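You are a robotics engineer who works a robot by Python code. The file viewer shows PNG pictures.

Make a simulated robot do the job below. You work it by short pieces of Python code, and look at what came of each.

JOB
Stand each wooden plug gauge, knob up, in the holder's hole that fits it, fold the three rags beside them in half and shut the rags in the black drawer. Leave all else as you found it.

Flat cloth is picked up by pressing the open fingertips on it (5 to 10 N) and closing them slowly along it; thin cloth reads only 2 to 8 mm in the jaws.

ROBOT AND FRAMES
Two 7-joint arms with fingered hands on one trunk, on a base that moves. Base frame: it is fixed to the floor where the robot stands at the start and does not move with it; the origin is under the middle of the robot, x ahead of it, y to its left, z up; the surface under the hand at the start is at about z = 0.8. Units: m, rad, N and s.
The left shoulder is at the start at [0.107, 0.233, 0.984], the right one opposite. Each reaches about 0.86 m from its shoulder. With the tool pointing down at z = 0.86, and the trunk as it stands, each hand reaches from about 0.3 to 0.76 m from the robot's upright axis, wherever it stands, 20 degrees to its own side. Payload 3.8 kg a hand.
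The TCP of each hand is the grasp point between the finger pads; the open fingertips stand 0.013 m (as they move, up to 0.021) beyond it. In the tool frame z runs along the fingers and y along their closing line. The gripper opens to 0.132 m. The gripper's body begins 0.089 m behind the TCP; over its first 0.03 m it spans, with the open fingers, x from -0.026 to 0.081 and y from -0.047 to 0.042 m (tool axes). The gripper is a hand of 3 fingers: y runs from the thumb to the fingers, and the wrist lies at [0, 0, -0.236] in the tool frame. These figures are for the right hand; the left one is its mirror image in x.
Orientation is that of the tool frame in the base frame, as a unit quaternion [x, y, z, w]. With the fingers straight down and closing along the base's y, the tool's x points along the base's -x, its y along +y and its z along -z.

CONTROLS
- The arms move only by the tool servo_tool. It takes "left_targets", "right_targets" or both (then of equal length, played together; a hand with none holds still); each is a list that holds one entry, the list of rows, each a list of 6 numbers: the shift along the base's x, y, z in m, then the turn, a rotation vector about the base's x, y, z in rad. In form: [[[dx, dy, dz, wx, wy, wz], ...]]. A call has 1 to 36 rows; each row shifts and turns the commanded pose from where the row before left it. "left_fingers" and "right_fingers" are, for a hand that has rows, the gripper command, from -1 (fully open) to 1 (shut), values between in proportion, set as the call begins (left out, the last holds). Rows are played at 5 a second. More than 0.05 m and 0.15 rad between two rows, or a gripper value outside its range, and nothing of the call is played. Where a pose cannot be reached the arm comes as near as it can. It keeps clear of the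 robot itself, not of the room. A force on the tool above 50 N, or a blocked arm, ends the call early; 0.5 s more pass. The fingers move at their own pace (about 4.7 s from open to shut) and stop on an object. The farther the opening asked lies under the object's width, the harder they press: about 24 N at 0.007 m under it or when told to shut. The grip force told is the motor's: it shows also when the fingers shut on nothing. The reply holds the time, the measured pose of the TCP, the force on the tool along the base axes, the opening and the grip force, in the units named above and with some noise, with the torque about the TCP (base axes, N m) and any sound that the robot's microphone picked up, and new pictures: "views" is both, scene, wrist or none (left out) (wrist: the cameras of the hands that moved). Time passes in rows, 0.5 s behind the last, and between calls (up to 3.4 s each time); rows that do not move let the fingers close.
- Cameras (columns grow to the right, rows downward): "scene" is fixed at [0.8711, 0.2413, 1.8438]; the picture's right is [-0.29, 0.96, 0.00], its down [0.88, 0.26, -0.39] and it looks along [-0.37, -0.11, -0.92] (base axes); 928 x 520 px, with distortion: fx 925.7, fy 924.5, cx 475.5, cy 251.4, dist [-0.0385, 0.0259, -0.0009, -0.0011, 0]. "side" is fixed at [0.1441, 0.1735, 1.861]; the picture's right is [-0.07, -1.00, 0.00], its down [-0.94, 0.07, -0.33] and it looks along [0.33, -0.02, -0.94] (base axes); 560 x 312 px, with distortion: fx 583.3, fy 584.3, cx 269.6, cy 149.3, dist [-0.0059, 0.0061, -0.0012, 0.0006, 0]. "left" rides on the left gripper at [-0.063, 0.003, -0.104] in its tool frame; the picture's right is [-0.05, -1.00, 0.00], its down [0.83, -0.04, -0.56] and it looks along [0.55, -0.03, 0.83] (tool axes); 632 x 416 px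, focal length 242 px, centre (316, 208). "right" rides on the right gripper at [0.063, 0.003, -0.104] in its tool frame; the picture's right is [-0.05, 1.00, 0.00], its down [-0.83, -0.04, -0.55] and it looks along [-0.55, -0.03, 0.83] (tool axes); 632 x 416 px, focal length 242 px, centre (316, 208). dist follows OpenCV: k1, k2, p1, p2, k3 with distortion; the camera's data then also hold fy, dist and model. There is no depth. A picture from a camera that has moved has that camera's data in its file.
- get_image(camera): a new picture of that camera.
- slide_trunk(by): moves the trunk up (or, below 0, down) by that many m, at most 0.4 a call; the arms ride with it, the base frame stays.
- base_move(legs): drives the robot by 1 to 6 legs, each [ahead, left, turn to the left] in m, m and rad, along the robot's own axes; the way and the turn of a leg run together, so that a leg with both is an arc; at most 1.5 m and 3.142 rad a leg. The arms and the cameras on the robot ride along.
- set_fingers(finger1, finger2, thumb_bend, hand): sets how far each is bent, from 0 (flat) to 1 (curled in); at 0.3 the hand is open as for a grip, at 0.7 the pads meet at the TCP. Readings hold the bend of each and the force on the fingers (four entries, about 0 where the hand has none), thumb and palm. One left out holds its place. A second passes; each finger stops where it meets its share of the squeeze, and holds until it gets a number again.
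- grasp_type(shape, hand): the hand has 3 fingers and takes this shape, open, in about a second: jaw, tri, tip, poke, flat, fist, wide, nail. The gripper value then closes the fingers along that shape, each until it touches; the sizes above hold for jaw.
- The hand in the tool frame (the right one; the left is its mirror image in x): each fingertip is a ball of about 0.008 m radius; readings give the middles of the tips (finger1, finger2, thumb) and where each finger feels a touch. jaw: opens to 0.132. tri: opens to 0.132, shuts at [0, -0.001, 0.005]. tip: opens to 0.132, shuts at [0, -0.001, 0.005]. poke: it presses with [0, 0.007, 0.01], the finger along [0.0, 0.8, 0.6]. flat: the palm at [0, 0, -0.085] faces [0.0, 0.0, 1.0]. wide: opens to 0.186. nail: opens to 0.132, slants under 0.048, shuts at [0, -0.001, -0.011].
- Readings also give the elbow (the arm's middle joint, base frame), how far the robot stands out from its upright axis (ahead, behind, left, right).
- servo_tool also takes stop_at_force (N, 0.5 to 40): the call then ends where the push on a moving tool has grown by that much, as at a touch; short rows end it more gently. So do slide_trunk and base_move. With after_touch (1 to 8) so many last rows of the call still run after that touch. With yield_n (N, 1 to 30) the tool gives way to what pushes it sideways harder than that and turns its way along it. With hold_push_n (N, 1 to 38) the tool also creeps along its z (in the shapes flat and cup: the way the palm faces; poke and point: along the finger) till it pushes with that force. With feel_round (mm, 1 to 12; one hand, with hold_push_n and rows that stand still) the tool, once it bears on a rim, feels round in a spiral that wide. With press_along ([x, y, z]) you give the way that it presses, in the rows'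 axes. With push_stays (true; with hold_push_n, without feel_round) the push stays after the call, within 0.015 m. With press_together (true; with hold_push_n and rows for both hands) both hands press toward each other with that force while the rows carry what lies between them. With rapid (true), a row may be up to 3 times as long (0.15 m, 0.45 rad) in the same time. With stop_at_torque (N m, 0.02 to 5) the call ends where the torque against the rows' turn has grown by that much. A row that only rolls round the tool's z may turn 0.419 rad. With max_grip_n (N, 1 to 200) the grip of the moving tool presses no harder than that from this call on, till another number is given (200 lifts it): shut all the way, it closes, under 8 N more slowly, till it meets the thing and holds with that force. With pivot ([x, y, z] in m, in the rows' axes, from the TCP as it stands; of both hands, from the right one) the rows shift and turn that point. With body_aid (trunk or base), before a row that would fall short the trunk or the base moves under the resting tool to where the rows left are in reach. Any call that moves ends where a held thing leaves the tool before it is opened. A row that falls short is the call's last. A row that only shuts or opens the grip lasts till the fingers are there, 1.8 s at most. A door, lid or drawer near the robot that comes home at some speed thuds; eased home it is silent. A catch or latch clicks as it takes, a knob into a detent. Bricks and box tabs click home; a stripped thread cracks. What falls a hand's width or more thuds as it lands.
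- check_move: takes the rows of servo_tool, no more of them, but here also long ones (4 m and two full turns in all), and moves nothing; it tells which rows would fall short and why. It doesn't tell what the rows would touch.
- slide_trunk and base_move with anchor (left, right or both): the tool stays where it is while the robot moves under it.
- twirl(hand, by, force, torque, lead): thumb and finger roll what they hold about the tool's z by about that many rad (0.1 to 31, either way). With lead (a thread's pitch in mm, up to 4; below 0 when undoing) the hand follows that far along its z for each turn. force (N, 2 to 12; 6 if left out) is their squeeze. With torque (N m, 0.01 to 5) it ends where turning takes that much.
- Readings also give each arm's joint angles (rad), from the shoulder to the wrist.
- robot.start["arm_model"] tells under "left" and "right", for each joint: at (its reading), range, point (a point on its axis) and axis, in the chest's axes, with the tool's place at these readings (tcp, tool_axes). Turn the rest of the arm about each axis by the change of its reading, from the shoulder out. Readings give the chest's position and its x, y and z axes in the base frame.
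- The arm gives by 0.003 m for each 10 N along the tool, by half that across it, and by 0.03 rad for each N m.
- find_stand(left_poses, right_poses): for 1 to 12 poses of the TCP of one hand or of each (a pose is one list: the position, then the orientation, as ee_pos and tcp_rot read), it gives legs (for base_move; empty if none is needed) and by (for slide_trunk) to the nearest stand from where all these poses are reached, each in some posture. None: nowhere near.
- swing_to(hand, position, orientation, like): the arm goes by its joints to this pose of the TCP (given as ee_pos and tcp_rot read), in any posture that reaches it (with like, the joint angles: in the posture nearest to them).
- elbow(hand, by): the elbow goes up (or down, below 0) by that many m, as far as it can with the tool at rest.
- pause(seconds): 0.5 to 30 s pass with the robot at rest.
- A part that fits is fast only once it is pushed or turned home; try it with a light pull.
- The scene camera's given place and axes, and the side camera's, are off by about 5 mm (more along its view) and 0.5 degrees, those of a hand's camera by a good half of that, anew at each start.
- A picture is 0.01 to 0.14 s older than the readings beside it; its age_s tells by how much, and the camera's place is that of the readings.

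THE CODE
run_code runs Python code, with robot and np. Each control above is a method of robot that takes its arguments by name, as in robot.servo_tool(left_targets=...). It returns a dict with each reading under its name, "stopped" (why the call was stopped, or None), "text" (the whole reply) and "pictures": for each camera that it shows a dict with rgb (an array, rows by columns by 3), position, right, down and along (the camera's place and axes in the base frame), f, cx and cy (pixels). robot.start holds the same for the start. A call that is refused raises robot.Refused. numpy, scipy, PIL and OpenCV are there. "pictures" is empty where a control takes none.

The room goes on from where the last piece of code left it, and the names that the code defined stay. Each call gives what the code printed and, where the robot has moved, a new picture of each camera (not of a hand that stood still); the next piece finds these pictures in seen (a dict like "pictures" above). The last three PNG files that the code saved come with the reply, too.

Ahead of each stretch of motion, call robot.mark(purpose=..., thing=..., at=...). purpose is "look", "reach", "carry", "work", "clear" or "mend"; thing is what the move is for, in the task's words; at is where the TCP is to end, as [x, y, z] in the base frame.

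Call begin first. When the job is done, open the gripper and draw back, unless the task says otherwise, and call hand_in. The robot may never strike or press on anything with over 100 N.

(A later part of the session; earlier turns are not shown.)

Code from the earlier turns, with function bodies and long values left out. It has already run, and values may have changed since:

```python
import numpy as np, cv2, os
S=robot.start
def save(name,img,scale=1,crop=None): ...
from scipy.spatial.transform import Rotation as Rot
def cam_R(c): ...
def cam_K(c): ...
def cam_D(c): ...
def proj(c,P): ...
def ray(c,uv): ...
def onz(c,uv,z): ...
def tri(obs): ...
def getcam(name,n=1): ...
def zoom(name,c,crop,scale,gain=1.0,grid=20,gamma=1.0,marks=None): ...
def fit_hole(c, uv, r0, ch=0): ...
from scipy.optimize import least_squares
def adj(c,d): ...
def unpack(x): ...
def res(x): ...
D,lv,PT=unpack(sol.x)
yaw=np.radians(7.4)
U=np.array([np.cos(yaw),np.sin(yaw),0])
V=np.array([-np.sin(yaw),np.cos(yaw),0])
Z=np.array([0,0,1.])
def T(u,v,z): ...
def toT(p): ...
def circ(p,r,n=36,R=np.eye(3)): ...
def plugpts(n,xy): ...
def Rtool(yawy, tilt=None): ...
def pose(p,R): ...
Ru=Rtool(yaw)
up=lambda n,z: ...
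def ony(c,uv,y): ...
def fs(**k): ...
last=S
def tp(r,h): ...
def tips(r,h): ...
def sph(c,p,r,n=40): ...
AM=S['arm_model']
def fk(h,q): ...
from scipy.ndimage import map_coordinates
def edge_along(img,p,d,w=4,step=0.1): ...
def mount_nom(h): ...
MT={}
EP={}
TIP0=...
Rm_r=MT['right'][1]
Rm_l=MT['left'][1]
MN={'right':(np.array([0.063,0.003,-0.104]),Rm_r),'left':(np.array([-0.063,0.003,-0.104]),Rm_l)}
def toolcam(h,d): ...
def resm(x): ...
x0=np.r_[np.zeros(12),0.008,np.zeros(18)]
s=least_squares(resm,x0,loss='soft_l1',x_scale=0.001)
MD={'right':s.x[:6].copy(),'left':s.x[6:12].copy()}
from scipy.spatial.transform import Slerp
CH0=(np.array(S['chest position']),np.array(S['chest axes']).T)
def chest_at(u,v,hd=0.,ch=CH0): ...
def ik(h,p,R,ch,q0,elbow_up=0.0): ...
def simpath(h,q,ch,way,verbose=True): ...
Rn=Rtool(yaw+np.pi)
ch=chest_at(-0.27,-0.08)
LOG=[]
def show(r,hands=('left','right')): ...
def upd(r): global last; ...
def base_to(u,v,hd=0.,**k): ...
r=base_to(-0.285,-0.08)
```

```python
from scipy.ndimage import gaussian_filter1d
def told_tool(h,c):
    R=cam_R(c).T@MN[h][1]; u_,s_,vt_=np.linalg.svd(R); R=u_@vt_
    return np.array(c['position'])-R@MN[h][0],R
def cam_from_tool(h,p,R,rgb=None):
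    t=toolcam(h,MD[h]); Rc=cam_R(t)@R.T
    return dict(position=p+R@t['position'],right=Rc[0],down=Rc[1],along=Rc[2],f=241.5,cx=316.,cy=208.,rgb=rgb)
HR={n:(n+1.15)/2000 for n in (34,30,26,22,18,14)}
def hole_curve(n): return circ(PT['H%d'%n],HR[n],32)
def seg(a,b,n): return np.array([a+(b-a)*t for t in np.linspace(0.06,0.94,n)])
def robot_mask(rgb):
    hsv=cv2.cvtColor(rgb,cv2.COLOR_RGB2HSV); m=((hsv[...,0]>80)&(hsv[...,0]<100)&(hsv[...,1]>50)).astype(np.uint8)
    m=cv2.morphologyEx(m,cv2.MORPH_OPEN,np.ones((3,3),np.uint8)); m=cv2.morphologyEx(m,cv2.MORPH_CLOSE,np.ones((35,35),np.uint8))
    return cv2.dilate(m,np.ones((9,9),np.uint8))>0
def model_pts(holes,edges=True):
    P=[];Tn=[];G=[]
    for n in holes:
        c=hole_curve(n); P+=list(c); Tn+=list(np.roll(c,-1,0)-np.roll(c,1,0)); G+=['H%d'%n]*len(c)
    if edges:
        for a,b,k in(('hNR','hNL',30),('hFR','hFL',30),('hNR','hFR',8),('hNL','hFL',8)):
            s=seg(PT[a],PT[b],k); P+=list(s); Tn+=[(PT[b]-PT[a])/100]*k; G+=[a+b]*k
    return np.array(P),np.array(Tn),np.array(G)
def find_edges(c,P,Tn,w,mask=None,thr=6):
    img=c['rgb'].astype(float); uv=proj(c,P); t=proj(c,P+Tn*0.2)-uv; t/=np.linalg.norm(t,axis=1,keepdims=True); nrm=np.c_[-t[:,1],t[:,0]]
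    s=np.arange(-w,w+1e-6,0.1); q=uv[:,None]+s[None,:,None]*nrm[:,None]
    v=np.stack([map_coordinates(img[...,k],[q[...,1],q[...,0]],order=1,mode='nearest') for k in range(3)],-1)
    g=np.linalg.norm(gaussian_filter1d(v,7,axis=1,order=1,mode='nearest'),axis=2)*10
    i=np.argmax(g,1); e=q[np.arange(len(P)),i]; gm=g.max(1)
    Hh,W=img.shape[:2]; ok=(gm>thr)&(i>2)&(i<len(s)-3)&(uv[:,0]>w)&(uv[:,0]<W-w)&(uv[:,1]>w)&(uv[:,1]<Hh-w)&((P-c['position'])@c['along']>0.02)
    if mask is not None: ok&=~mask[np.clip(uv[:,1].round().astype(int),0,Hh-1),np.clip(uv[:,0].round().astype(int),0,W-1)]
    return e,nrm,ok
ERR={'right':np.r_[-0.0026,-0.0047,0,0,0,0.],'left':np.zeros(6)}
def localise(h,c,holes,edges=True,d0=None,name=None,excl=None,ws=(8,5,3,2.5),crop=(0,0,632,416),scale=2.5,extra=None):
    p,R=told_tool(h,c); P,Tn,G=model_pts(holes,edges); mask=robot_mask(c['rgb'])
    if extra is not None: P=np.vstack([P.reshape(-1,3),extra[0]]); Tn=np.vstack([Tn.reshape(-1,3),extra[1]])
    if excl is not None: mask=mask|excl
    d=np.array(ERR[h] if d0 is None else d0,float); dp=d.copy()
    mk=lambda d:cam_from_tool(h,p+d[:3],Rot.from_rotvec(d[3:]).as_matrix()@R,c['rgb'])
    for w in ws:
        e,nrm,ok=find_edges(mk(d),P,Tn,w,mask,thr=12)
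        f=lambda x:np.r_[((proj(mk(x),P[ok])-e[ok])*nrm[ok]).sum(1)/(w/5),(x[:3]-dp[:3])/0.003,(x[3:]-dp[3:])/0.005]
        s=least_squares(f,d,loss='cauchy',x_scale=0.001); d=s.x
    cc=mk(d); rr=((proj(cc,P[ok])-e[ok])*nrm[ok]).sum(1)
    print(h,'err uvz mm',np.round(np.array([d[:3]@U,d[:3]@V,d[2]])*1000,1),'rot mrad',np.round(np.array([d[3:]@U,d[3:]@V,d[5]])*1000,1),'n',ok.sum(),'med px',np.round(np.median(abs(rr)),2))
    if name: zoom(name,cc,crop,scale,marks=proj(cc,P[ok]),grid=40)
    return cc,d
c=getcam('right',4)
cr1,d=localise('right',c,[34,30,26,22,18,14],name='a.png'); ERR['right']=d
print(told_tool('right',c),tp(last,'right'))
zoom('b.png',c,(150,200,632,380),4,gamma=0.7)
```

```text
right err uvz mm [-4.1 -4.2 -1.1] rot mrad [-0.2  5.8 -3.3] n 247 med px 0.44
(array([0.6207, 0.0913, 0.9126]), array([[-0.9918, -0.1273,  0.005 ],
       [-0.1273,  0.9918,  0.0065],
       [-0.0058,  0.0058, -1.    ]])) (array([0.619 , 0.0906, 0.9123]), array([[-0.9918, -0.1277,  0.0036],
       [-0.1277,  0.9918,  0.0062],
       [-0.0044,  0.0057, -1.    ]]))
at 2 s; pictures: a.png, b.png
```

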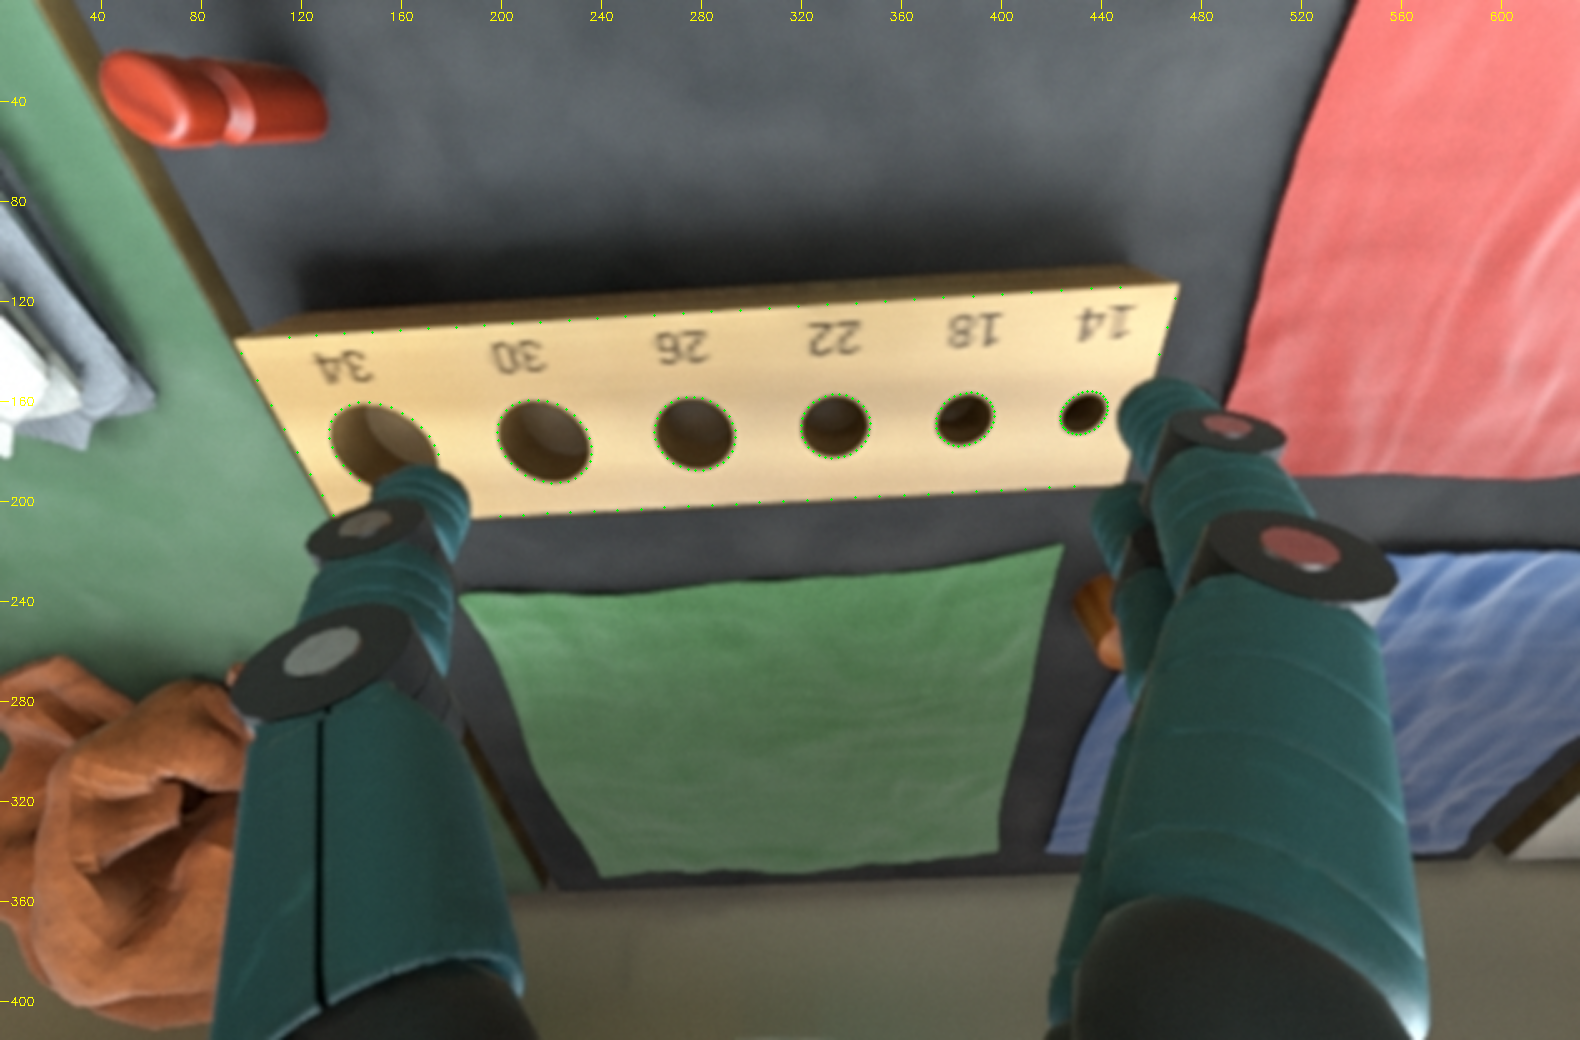

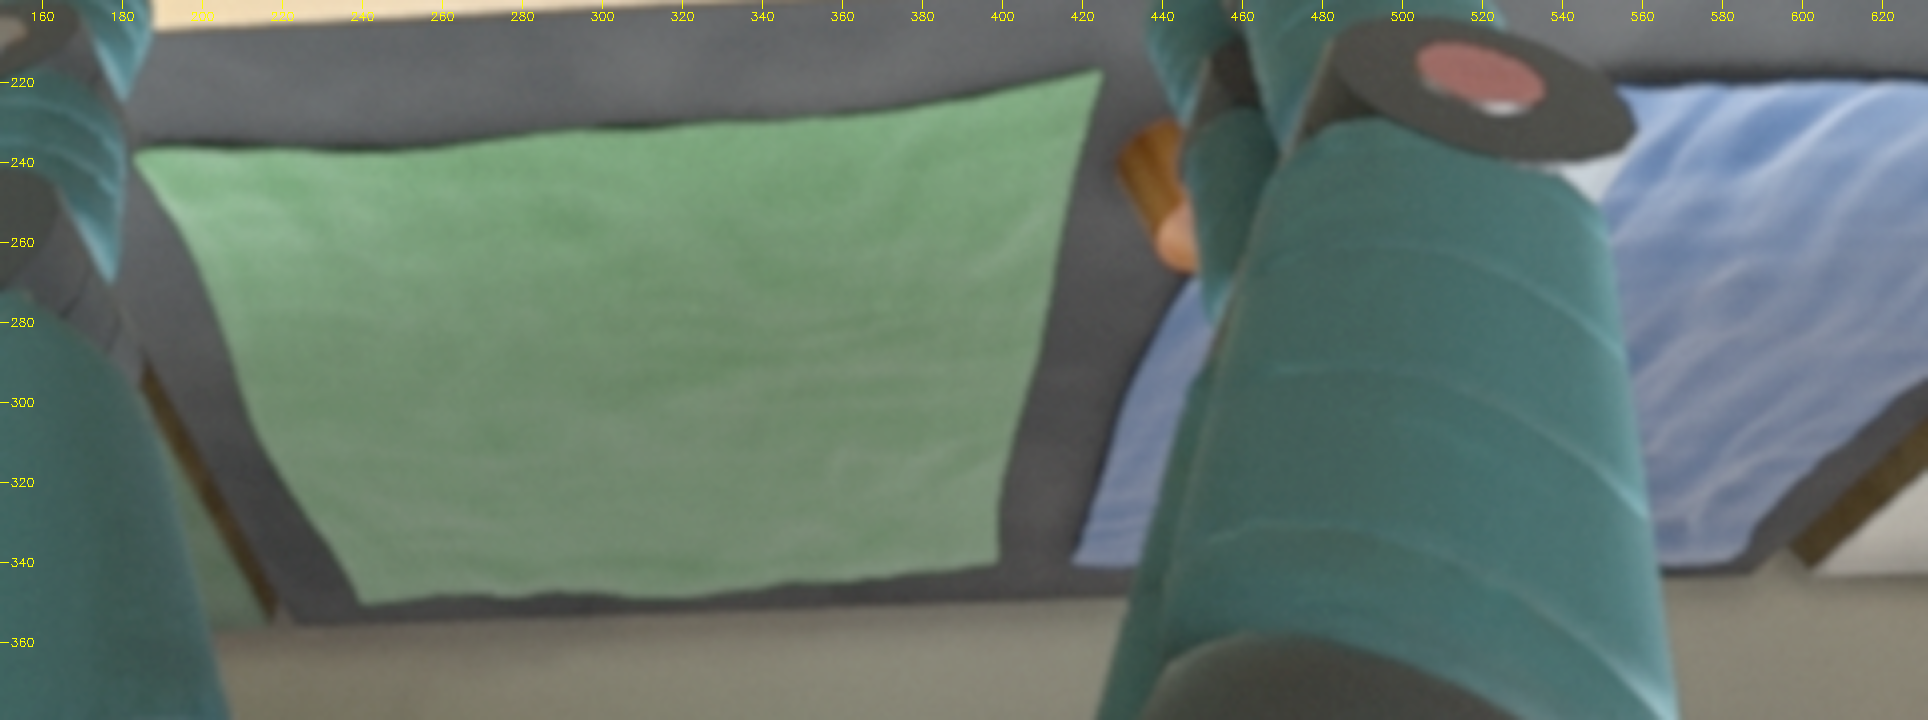

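```python
for nm,uv in dict(gNR=(182.5,237.5),gNL=(425.5,217),gFR=(239.5,350.5),gFL=(399.5,340.5),bFR=(417.5,340.5),bFL=(584,338.5),tFR=(224,355.5),tFL=(586,343)).items():
    q=onz(cr1,uv,0.8034 if nm[0]!='t' else 0.8014); print(nm,toT(q))
    if nm not in PT: PT[nm]=q
def cur(h):
    c=robot.get_image(camera=h)['pictures'][h]; p,R=told_tool(h,c); d=ERR[h]
    return p+d[:3],Rot.from_rotvec(d[3:]).as_matrix()@R
def G(gap): return float(np.clip(1-2*gap/0.132,-1,1))
def smooth_path(pts,rad):
    pts=[np.array(p,float) for p in pts]; out=[pts[0]]; idx=[0]
    for i in range(1,len(pts)-1):
        a,b,c=pts[i-1],pts[i],pts[i+1]; la,lc=np.linalg.norm(a-b),np.linalg.norm(c-b)
        ra=min(rad,la*(0.5 if i>1 else 0.8)); rc=min(rad,lc*(0.5 if i<len(pts)-2 else 0.8))
        A=b+(a-b)*ra/max(la,1e-9); Cc=b+(c-b)*rc/max(lc,1e-9)
        for j,t in enumerate(np.linspace(0,1,21)):
            out.append((1-t)**2*A+2*t*(1-t)*b+t*t*Cc)
            if j==10: idx.append(len(out)-1)
    out.append(pts[-1]); idx.append(len(out)-1); out=np.array(out)
    s=np.r_[0,np.cumsum(np.linalg.norm(np.diff(out,axis=0),axis=1)+1e-9)]
    return out,s,s[idx]
def ease(n,a=0.25):
    t=(np.arange(n)+.5)/n; v=np.minimum(1,np.minimum(t,1-t)/a) if a>0 else np.ones(n); v=np.sin(v*np.pi/2); return np.r_[0,np.cumsum(v)/v.sum()]
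def plan(start,way,n=None,speed=0.16,rad=0.04,a=0.25,wmax=0.14):
    ps=[start[0]]+[w[0] for w in way]; Rs=[start[1]]
    for w in way: Rs.append(w[1])
    out,s,sk=smooth_path(ps,rad)
    keep=[i for i,R in enumerate(Rs) if R is not None]; sl=Slerp(sk[keep]/s[-1],Rot.from_matrix([Rs[i] for i in keep]))
    m=n or max(2,int(np.ceil(s[-1]/speed*5/0.82)))
    while True:
        f=np.clip(ease(m,a),0,1); P=np.stack([np.interp(f*s[-1],s,out[:,k]) for k in range(3)],1); RR=sl(np.clip(f,0,sk[keep[-1]]/s[-1]))
        rows=np.c_[np.diff(P,axis=0),(RR[1:]*RR[:-1].inv()).as_rotvec()]
        if n or (np.linalg.norm(rows[:,3:],axis=1).max()<=wmax and np.linalg.norm(rows[:,:3],axis=1).max()<0.048): return rows
        m+=1
def play(rows,fingers=None,quiet=False,**k):
    kw=dict(k)
    for h in rows: kw[h+'_targets']=[np.array(rows[h]).tolist()]
    for h in (fingers or {}): kw[h+'_fingers']=fingers[h]
    r=upd(robot.servo_tool(**kw))
    if not quiet: show(r,list(rows))
    ex=[l for l in r['text'].split('\n') if not l.startswith(('left_','right_','time_s','trunk travel','robot x','stands out','chest '))]
    if ex: print('  >>',ex)
    return r
def go(way,fingers=None,n=None,speed=0.16,rad=0.04,a=0.25,check=True,nmin=0,start=None,**k):
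    st={h:(start[h] if start and h in start else cur(h)) for h in way}
    m=n or max([len(plan(st[h],way[h],None,speed,rad,a)) for h in way]+[nmin])
    rows={h:plan(st[h],way[h],m,speed,rad,a) for h in way}
    if check:
        for i in range(0,1):
            t=robot.check_move(**{h+'_targets':[rows[h][:36].tolist()] for h in rows})['text']; print('check:',t[:400])
    if check=='only': print('rows',m); return rows
    for i in range(0,m,36):
        r=play({h:rows[h][i:i+36] for h in rows},fingers,**k)
        if r['stopped']: break
    return r
rows=go({'right':[(up('p18',0.895),Rn)]},check='only')
```

```text
gNR [ 0.3159 -0.2899  0.8034]
gNL [ 0.3035 -0.0182  0.8034]
gFR [ 0.5714 -0.2839  0.8034]
gFL [ 0.5572 -0.0119  0.8034]
bFR [0.5593 0.0181 0.8034]
bFL [0.5718 0.2948 0.8034]
tFR [ 0.5909 -0.3168  0.8014]
tFL [0.5911 0.3104 0.8014]
check: every row is in reach
right fingertips at the last pose, as now bent (base frame): [[0.492, -0.077, 0.891], [0.489, -0.054, 0.891], [0.638, -0.046, 0.892]]
rows 14
at 2 s; pictures: scene, side
```

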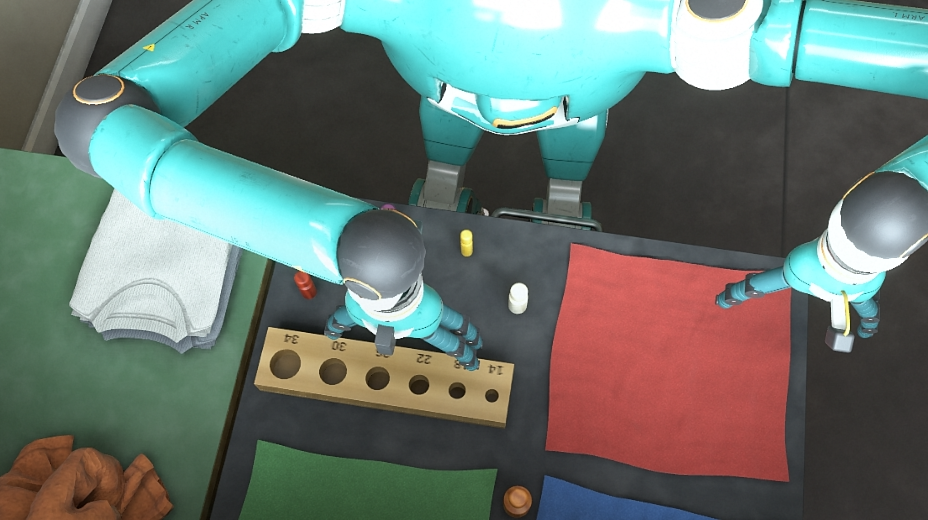

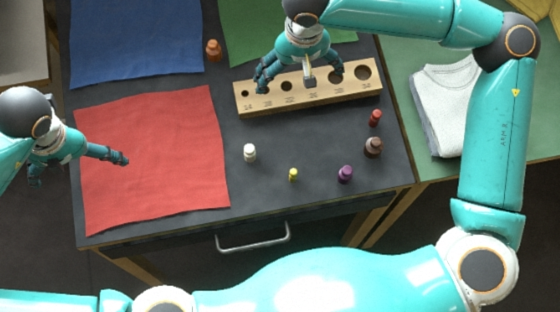

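```python
robot.mark(purpose='reach',thing='red plug gauge (18)',at=up('p18',0.855).tolist())
r=go({'right':[(up('p18',0.895),Rn)]},fingers={'right':G(0.040)},check=False,nmin=15)
print(r['right_fingertips'])
c=getcam('right',4)
cc,d=localise('right',c,[34,30,26,22,18,14],name='a.png')
p,R=told_tool('right',c); p=p+d[:3]; R=Rot.from_rotvec(d[3:]).as_matrix()@R
m=np.vstack([sph(cc,p+R@np.array(t),0.0077) for t in r['right_fingertips']]+[proj(cc,plugpts(n,PT['p%d'%n][:2])) for n in (18,34,26)])
zoom('b.png',cc,(200,60,480,260),6,marks=m)
print(toT(p),toT(PT['p18']))
```

```text
right T [ 0.1362 -0.2685  0.8966] z-axis [-0.0026  0.003  -1.    ] y-head -179.9 F(uvz) [-0.1  0.2 -0.4] gap 0.0397 grip 0.1 ff [0.0, 0.0, 0.0, 0.0, 0.1, 0.1] q [ 2.21  1.4  -1.1   2.14  1.98 -1.75 -1.84]
t 5.1 stopped None
  >> ["right joints allow a turn about the tool's z of: [4.887, -1.222]"]
[[0.0117, 0.0284, 0.0048], [-0.0122, 0.028, 0.0055], [-0.0004, -0.0287, 0.0044]]
right err uvz mm [-3.8 -5.  -1.9] rot mrad [-1.8 12.5 -1.5] n 212 med px 0.52
[ 0.1334 -0.273   0.8952] [ 0.1334 -0.2714  0.8515]
at 5 s; pictures: scene, right, side, a.png, b.png
```

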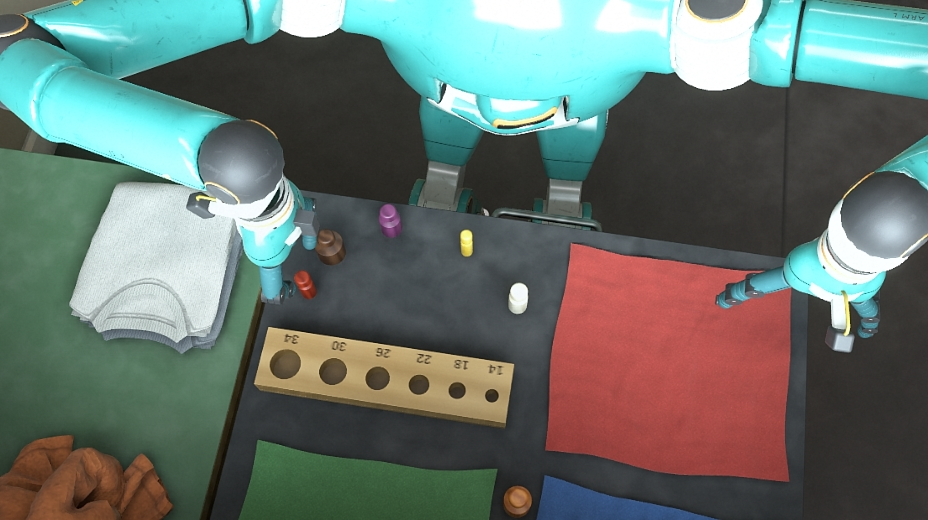

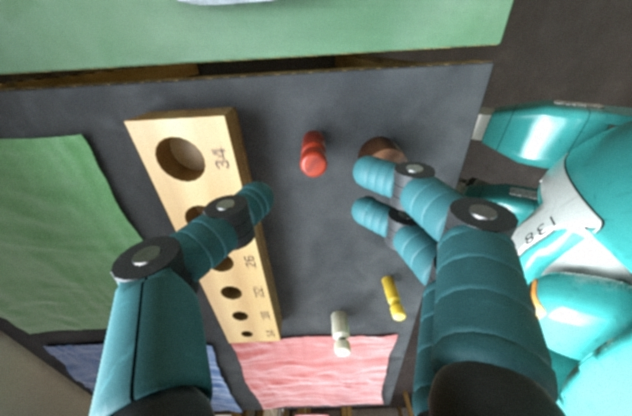

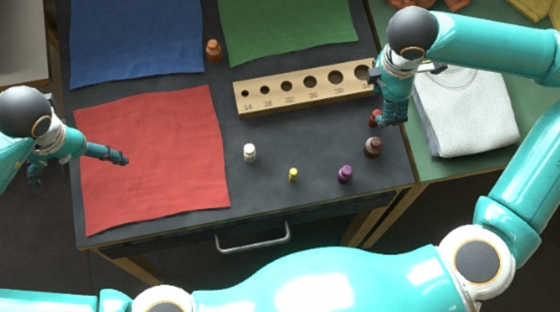

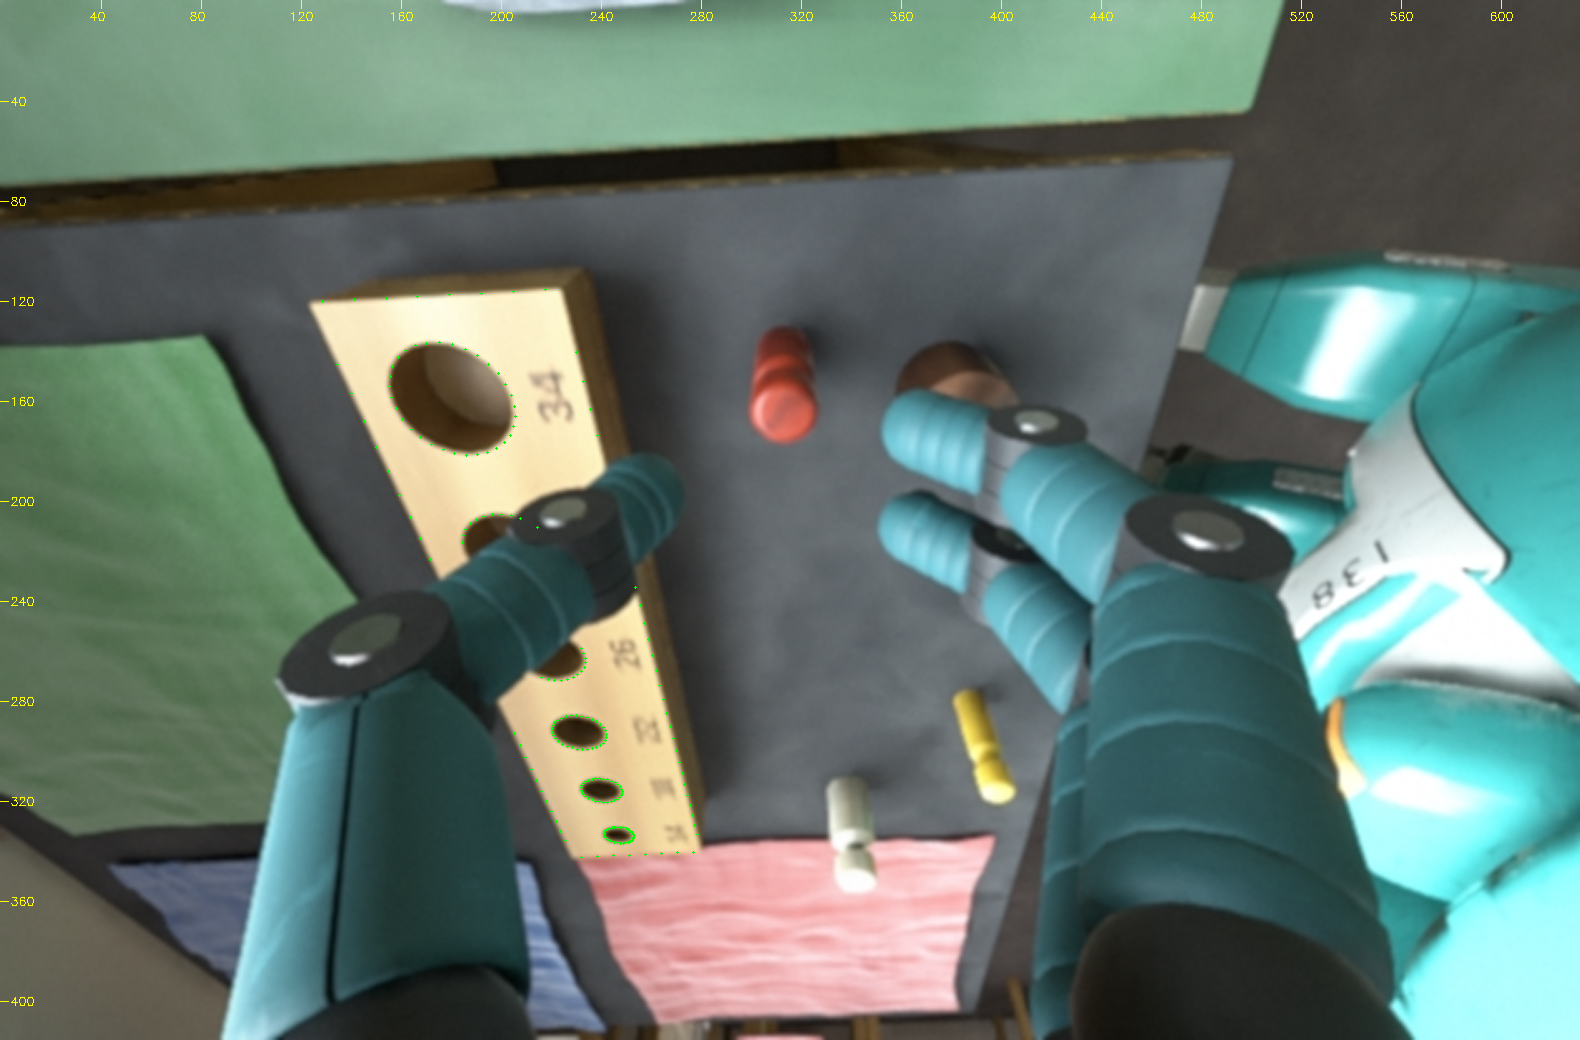

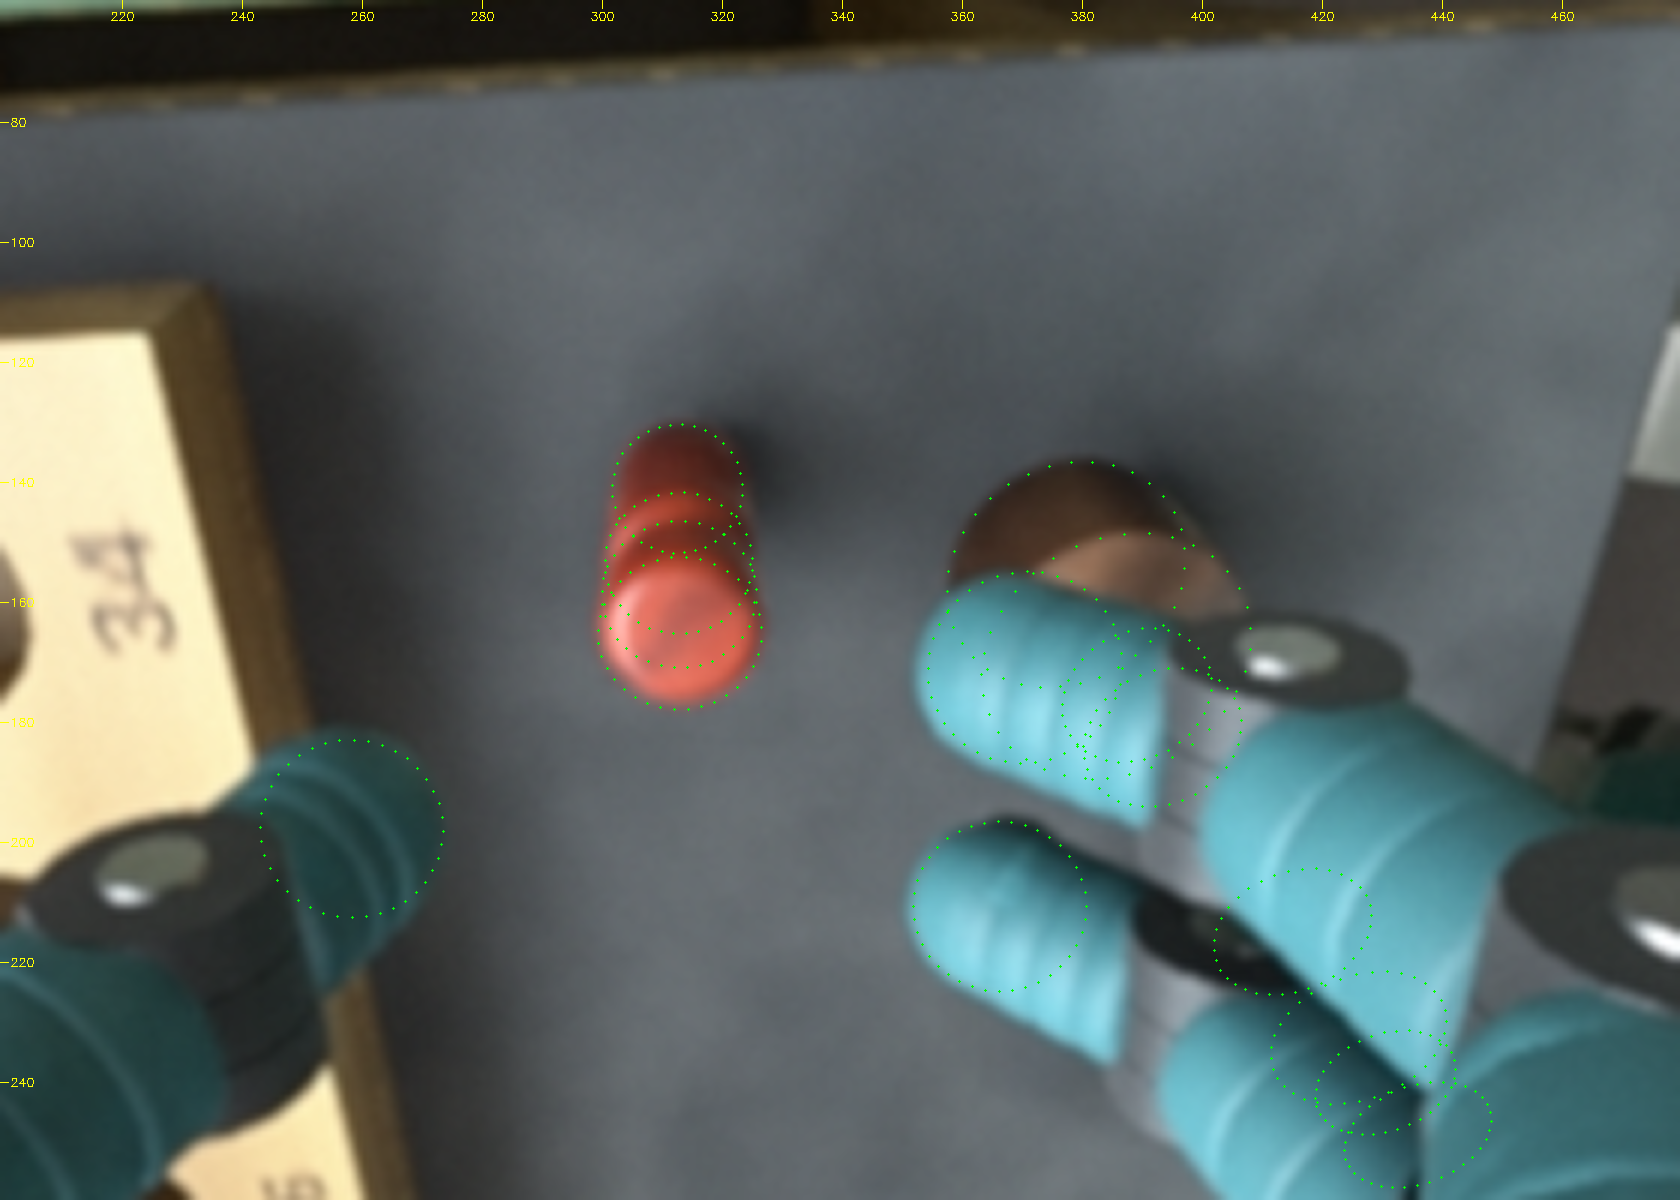

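```python
ERR['right']=d
tc=toolcam('right',MD['right'])
def onx(c,uv,x):
    dd=ray(c,uv)[0]; t=(x-c['position'][0])/dd[0]; return c['position']+dd*t
for x in (0.021,0.023,0.025):
    print(x,'DIP',onx(tc,(414,169),x),onx(tc,(394,169),x),onx(tc,(434,172),x),onx(tc,(412,162),x),'thumbDIP',onx(tc,(225,204),x-0.012),'PIP',onx(tc,(482,213),x+0.002),'thumb',onx(tc,(146,255),x-0.010))
print('open: DIP',onx(tc,(491,171),0.022),'PIP',onx(tc,(519,220),0.024))
print('f2 DIP',tri([(tc,(414,169)),(dict(tc,position=tc['position']+np.array([0.024,0,0])),(406,213))]))
```

```text
0.021 DIP [ 0.021   0.0414 -0.0148] [ 0.021   0.0337 -0.014 ] [ 0.021   0.0478 -0.0183] [ 0.021   0.0429 -0.008 ] thumbDIP [ 0.009  -0.0375 -0.0156] PIP [ 0.023   0.0482 -0.0488] thumb [ 0.011  -0.0523 -0.0475]
0.023 DIP [ 0.023   0.0396 -0.019 ] [ 0.023   0.0324 -0.0182] [ 0.023   0.0458 -0.0223] [ 0.023   0.041  -0.0125] thumbDIP [ 0.011  -0.0359 -0.0188] PIP [ 0.025   0.046  -0.0515] thumb [ 0.013  -0.0501 -0.0497]
0.025 DIP [ 0.025   0.0379 -0.0232] [ 0.025   0.031  -0.0224] [ 0.025   0.0437 -0.0264] [ 0.025   0.0392 -0.017 ] thumbDIP [ 0.013  -0.0344 -0.0221] PIP [ 0.027   0.0438 -0.0542] thumb [ 0.015  -0.0479 -0.0518]
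open: DIP [ 0.022   0.067  -0.0217] PIP [ 0.024   0.0543 -0.0538]
f2 DIP (array([ 0.0156,  0.0462, -0.0036]), [array([0.2, 0. ]), array([-0.1, -0. ])])
at 5 s; pictures: none, as the robot has not moved
```

```python
ZG=0.8504
def grasp_pose(n,R,xy=None):
    p=np.r_[PT['p%d'%n][:2] if xy is None else xy,ZG]; return p-R[:,1]*(0.0025 if n==14 else 0.002)
def still(h,n): return {h:np.zeros((n,6))}
g=grasp_pose(18,Rn)
r=go({'right':[(np.r_[g[:2],0.875],Rn),(g,Rn)]},check=False,n=5,rad=0.015)
c=getcam('right',3); cc,d=localise('right',c,[34,30,26,22,18,14],ws=(4,3,2.5))
p,R=told_tool('right',c); p=p+d[:3]; R=Rot.from_rotvec(d[3:]).as_matrix()@R
print('off',(p-g)@np.c_[U,V,Z]*1000)
m=np.vstack([sph(cc,p+R@np.array(t),0.0077) for t in r['right_fingertips']]+[proj(cc,plugpts(n,PT['p%d'%n][:2])) for n in (18,)])
zoom('b.png',cc,(200,100,480,280),6,marks=m)
```

```text
right T [ 0.1378 -0.2663  0.8513] z-axis [ 0.0145  0.0048 -0.9999] y-head -179.7 F(uvz) [ 0.1 -0.1 -0.2] gap 0.0397 grip 0.0 ff [0.0, 0.0, 0.0, 0.0, 0.0, 0.0] q [ 2.12  1.4  -1.13  2.21  1.87 -1.66 -1.83]
t 6.4 stopped None
  >> ["right joints allow a turn about the tool's z of: [4.887, -1.222]"]
right err uvz mm [-5.6 -4.8  0. ] rot mrad [-9.  12.1 -9.3] n 196 med px 0.42
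off [-2.1752  0.9035  1.5097]
at 6 s; pictures: scene, right, side, b.png
```

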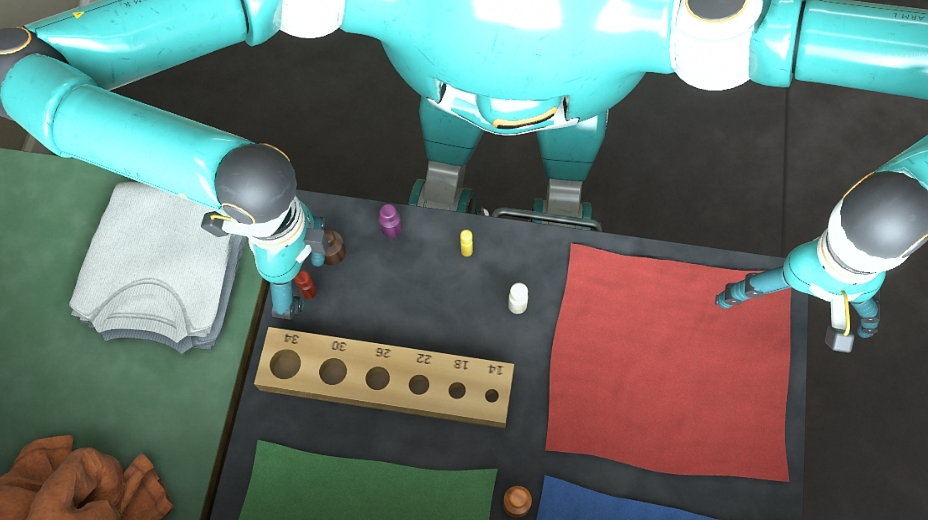

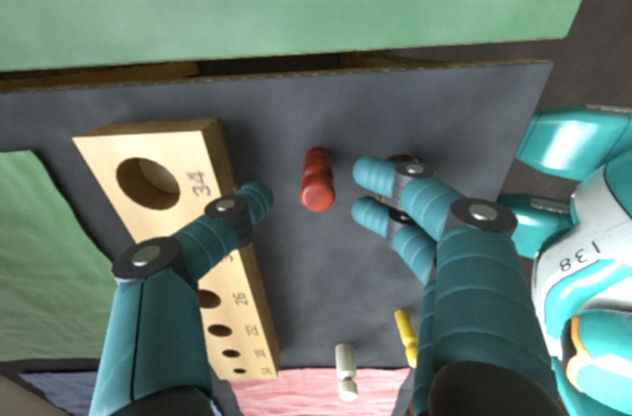

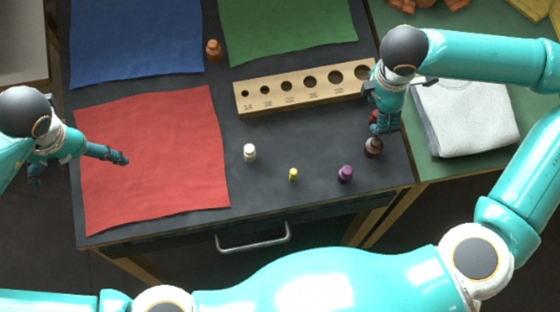

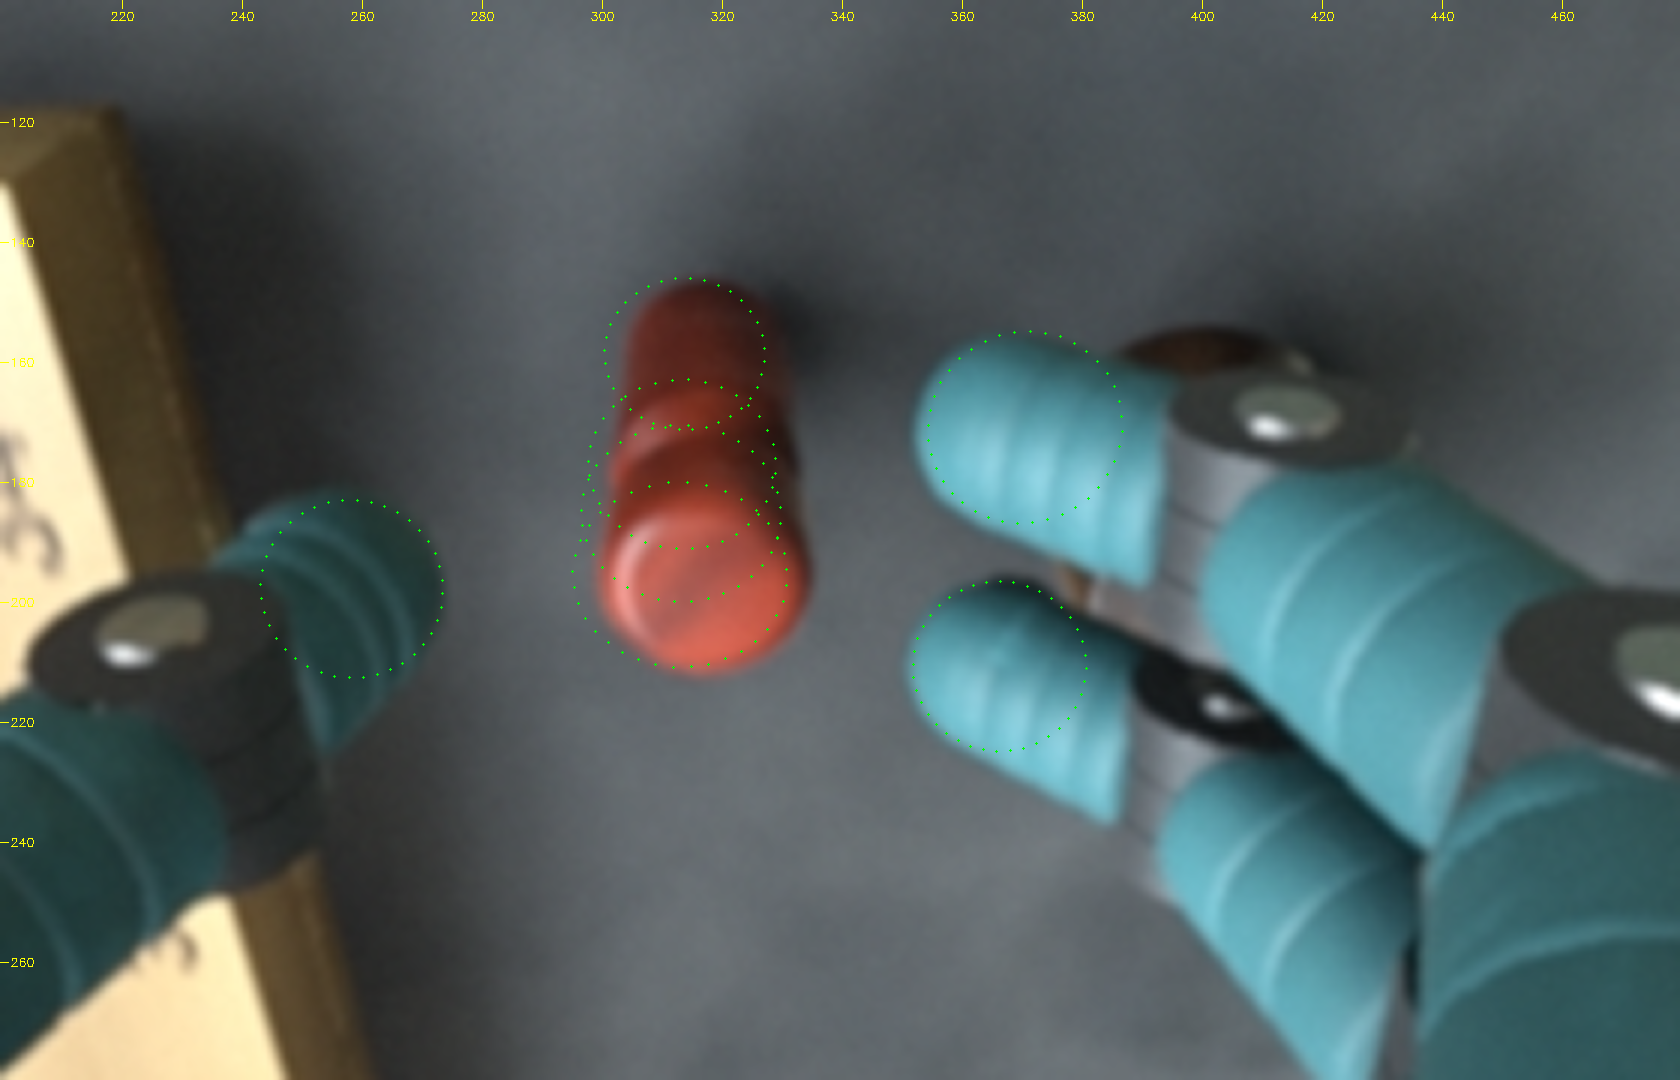

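```python
def onz_tool(h,uv,z):
    c=toolcam(h,MD[h]); dd=ray(c,uv)[0]; return c['position']+dd*(z-c['position'][2])/dd[2]
print(onz_tool('right',(316.8,196.8),-0.001))
r=play(still('right',8),{'right':1.0},max_grip_n=10)
print(r['right_fingertips'],r['text'][-600:])
c=getcam('right',3); zoom('b.png',c,(200,100,480,280),6)
```

```text
[ 0.0018  0.0019 -0.001 ]
right T [ 0.1379 -0.2663  0.8514] z-axis [ 0.0145  0.0048 -0.9999] y-head -179.7 F(uvz) [-0.  -0.1 -0.2] gap 0.0077 grip 9.5 ff [5.3, 3.5, 0.0, 0.0, 8.2, 0.0] q [ 2.12  1.41 -1.13  2.21  1.87 -1.66 -1.83]
t 9.9 stopped None
  >> ["right joints allow a turn about the tool's z of: [4.887, -1.222]"]
[[0.012, 0.0133, 0.0061], [-0.0121, 0.0109, 0.005], [0.0, -0.012, 0.0039]] s: [[0.012, 0.0133, 0.0061], [-0.0121, 0.0109, 0.005], [0.0, -0.012, 0.0039]]
right_touch: [[0.0079, 0.0088, 0.0053], [-0.0074, 0.006, 0.0053], [0.0002, -0.006, 0.0047]]
right_joint angles: [2.115, 1.407, -1.129, 2.21, 1.871, -1.66, -1.826]
right_elbow: [0.4988, -0.3449, 1.05]
right joints allow a turn about the tool's z of: [4.887, -1.222]
trunk travel left (down, up): [-0.275, 0.207]
robot x, y, heading: [0.1232, 0.0773, 0.125]
stands out: [0.48, 0.29, 0.61, 0.53]
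chest position: [0.1822, 0.0864, 0.9781]
chest axes: [[0.8224, 0.1058, -0.559], [-0.1276, 0.9918, 0.0], [0.5544, 0.0713, 0.8292]]
at 10 s; pictures: scene, right, side, b.png
```

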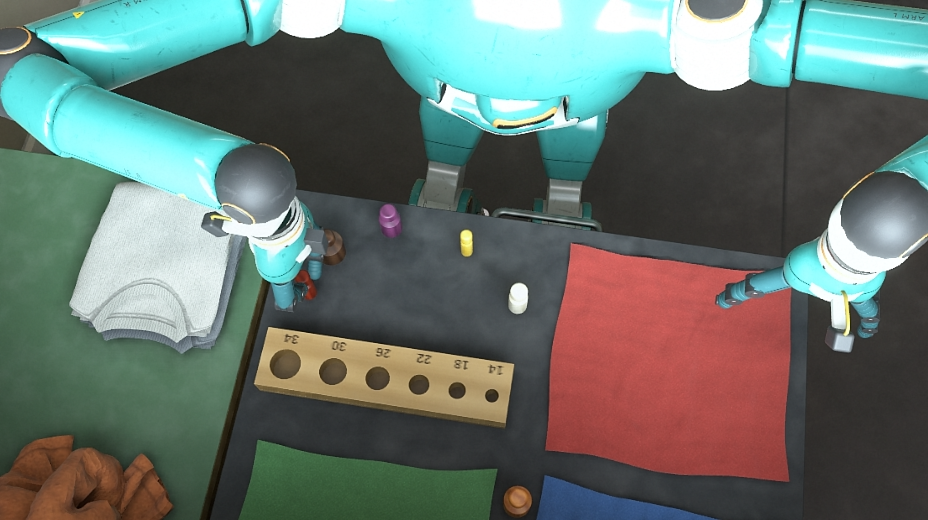

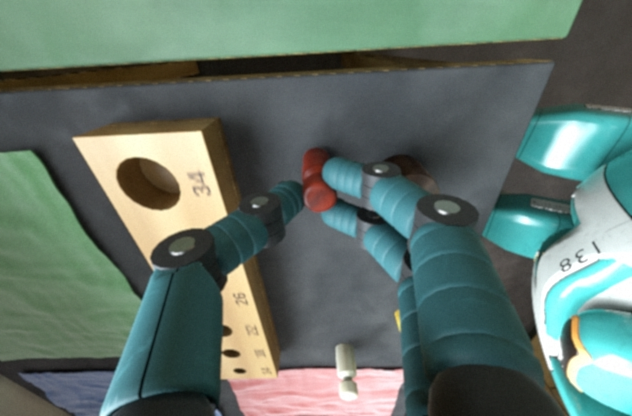

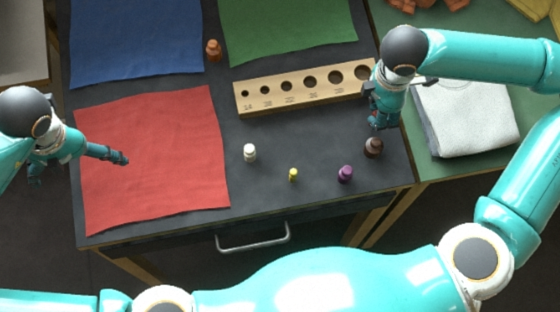

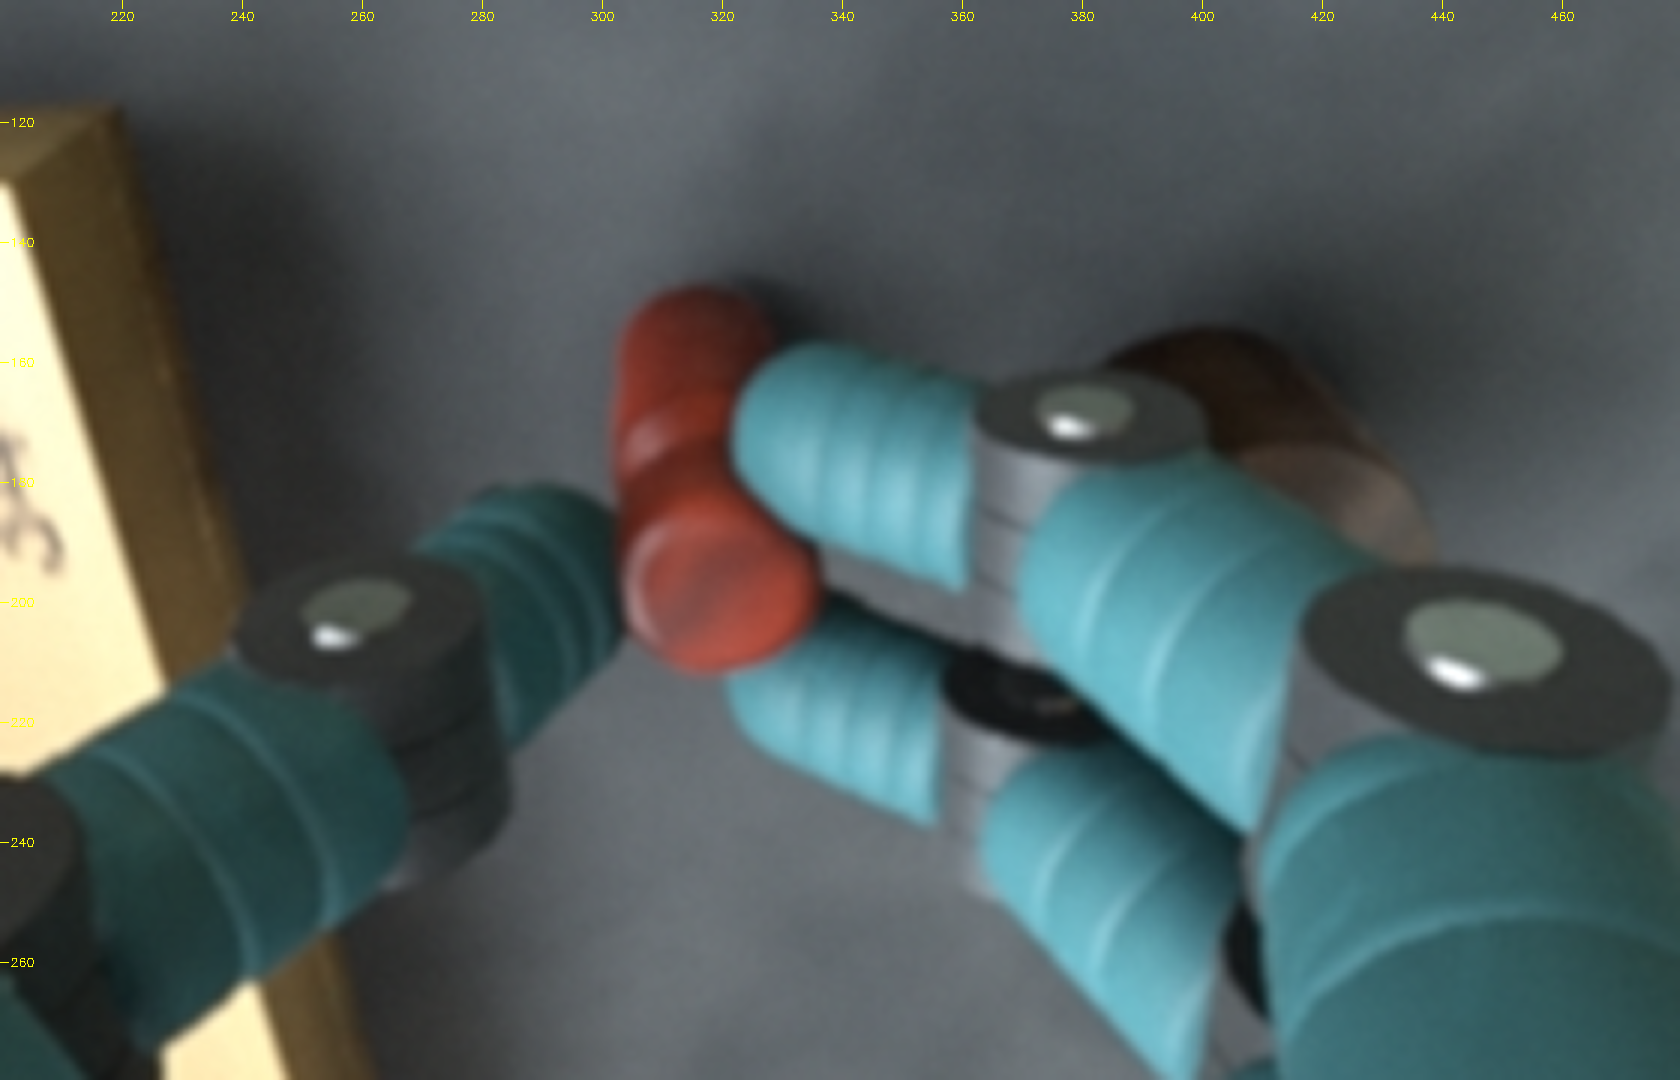

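```python
ERR['right']=np.r_[U*-0.0038+V*-0.005+Z*-0.001,(U*-0.0018+V*0.012+Z*-0.0015)]
c_grasp=c
p,Rg=cur('right'); print(toT(p))
hp=up('H18',0.888)-Rg@np.array([0.001,0.002,0])
robot.mark(purpose='carry',thing='red plug gauge (18)',at=up('H18',0.856).tolist())
r=go({'right':[(p+Z*0.055,None),(np.r_[hp[:2],0.91],None),(hp,Rg)]},rad=0.05,check=False)
c=getcam('right',4)
cc,d=localise('right',c,[34,30,26,22,14],name='a.png')
zoom('b.png',cc,(240,100,420,240),9,marks=proj(cc,hole_curve(18)))
```

```text
[ 0.135  -0.2707  0.851 ]
right T [ 0.236  -0.0696  0.8882] z-axis [ 0.013   0.0034 -0.9999] y-head -179.7 F(uvz) [ 0.2 -0.   0. ] gap 0.008 grip 10.3 ff [5.9, 4.3, 0.0, 0.0, 9.1, 0.0] q [ 2.34  0.72 -1.24  1.5   1.78 -1.74 -1.82]
t 12.5 stopped None
  >> ["right joints allow a turn about the tool's z of: [5.061, -1.222]"]
right err uvz mm [-3.1 -4.2 -2. ] rot mrad [-2.3 10.3 -2.4] n 62 med px 0.28
at 13 s; pictures: scene, right, side, a.png, b.png
```

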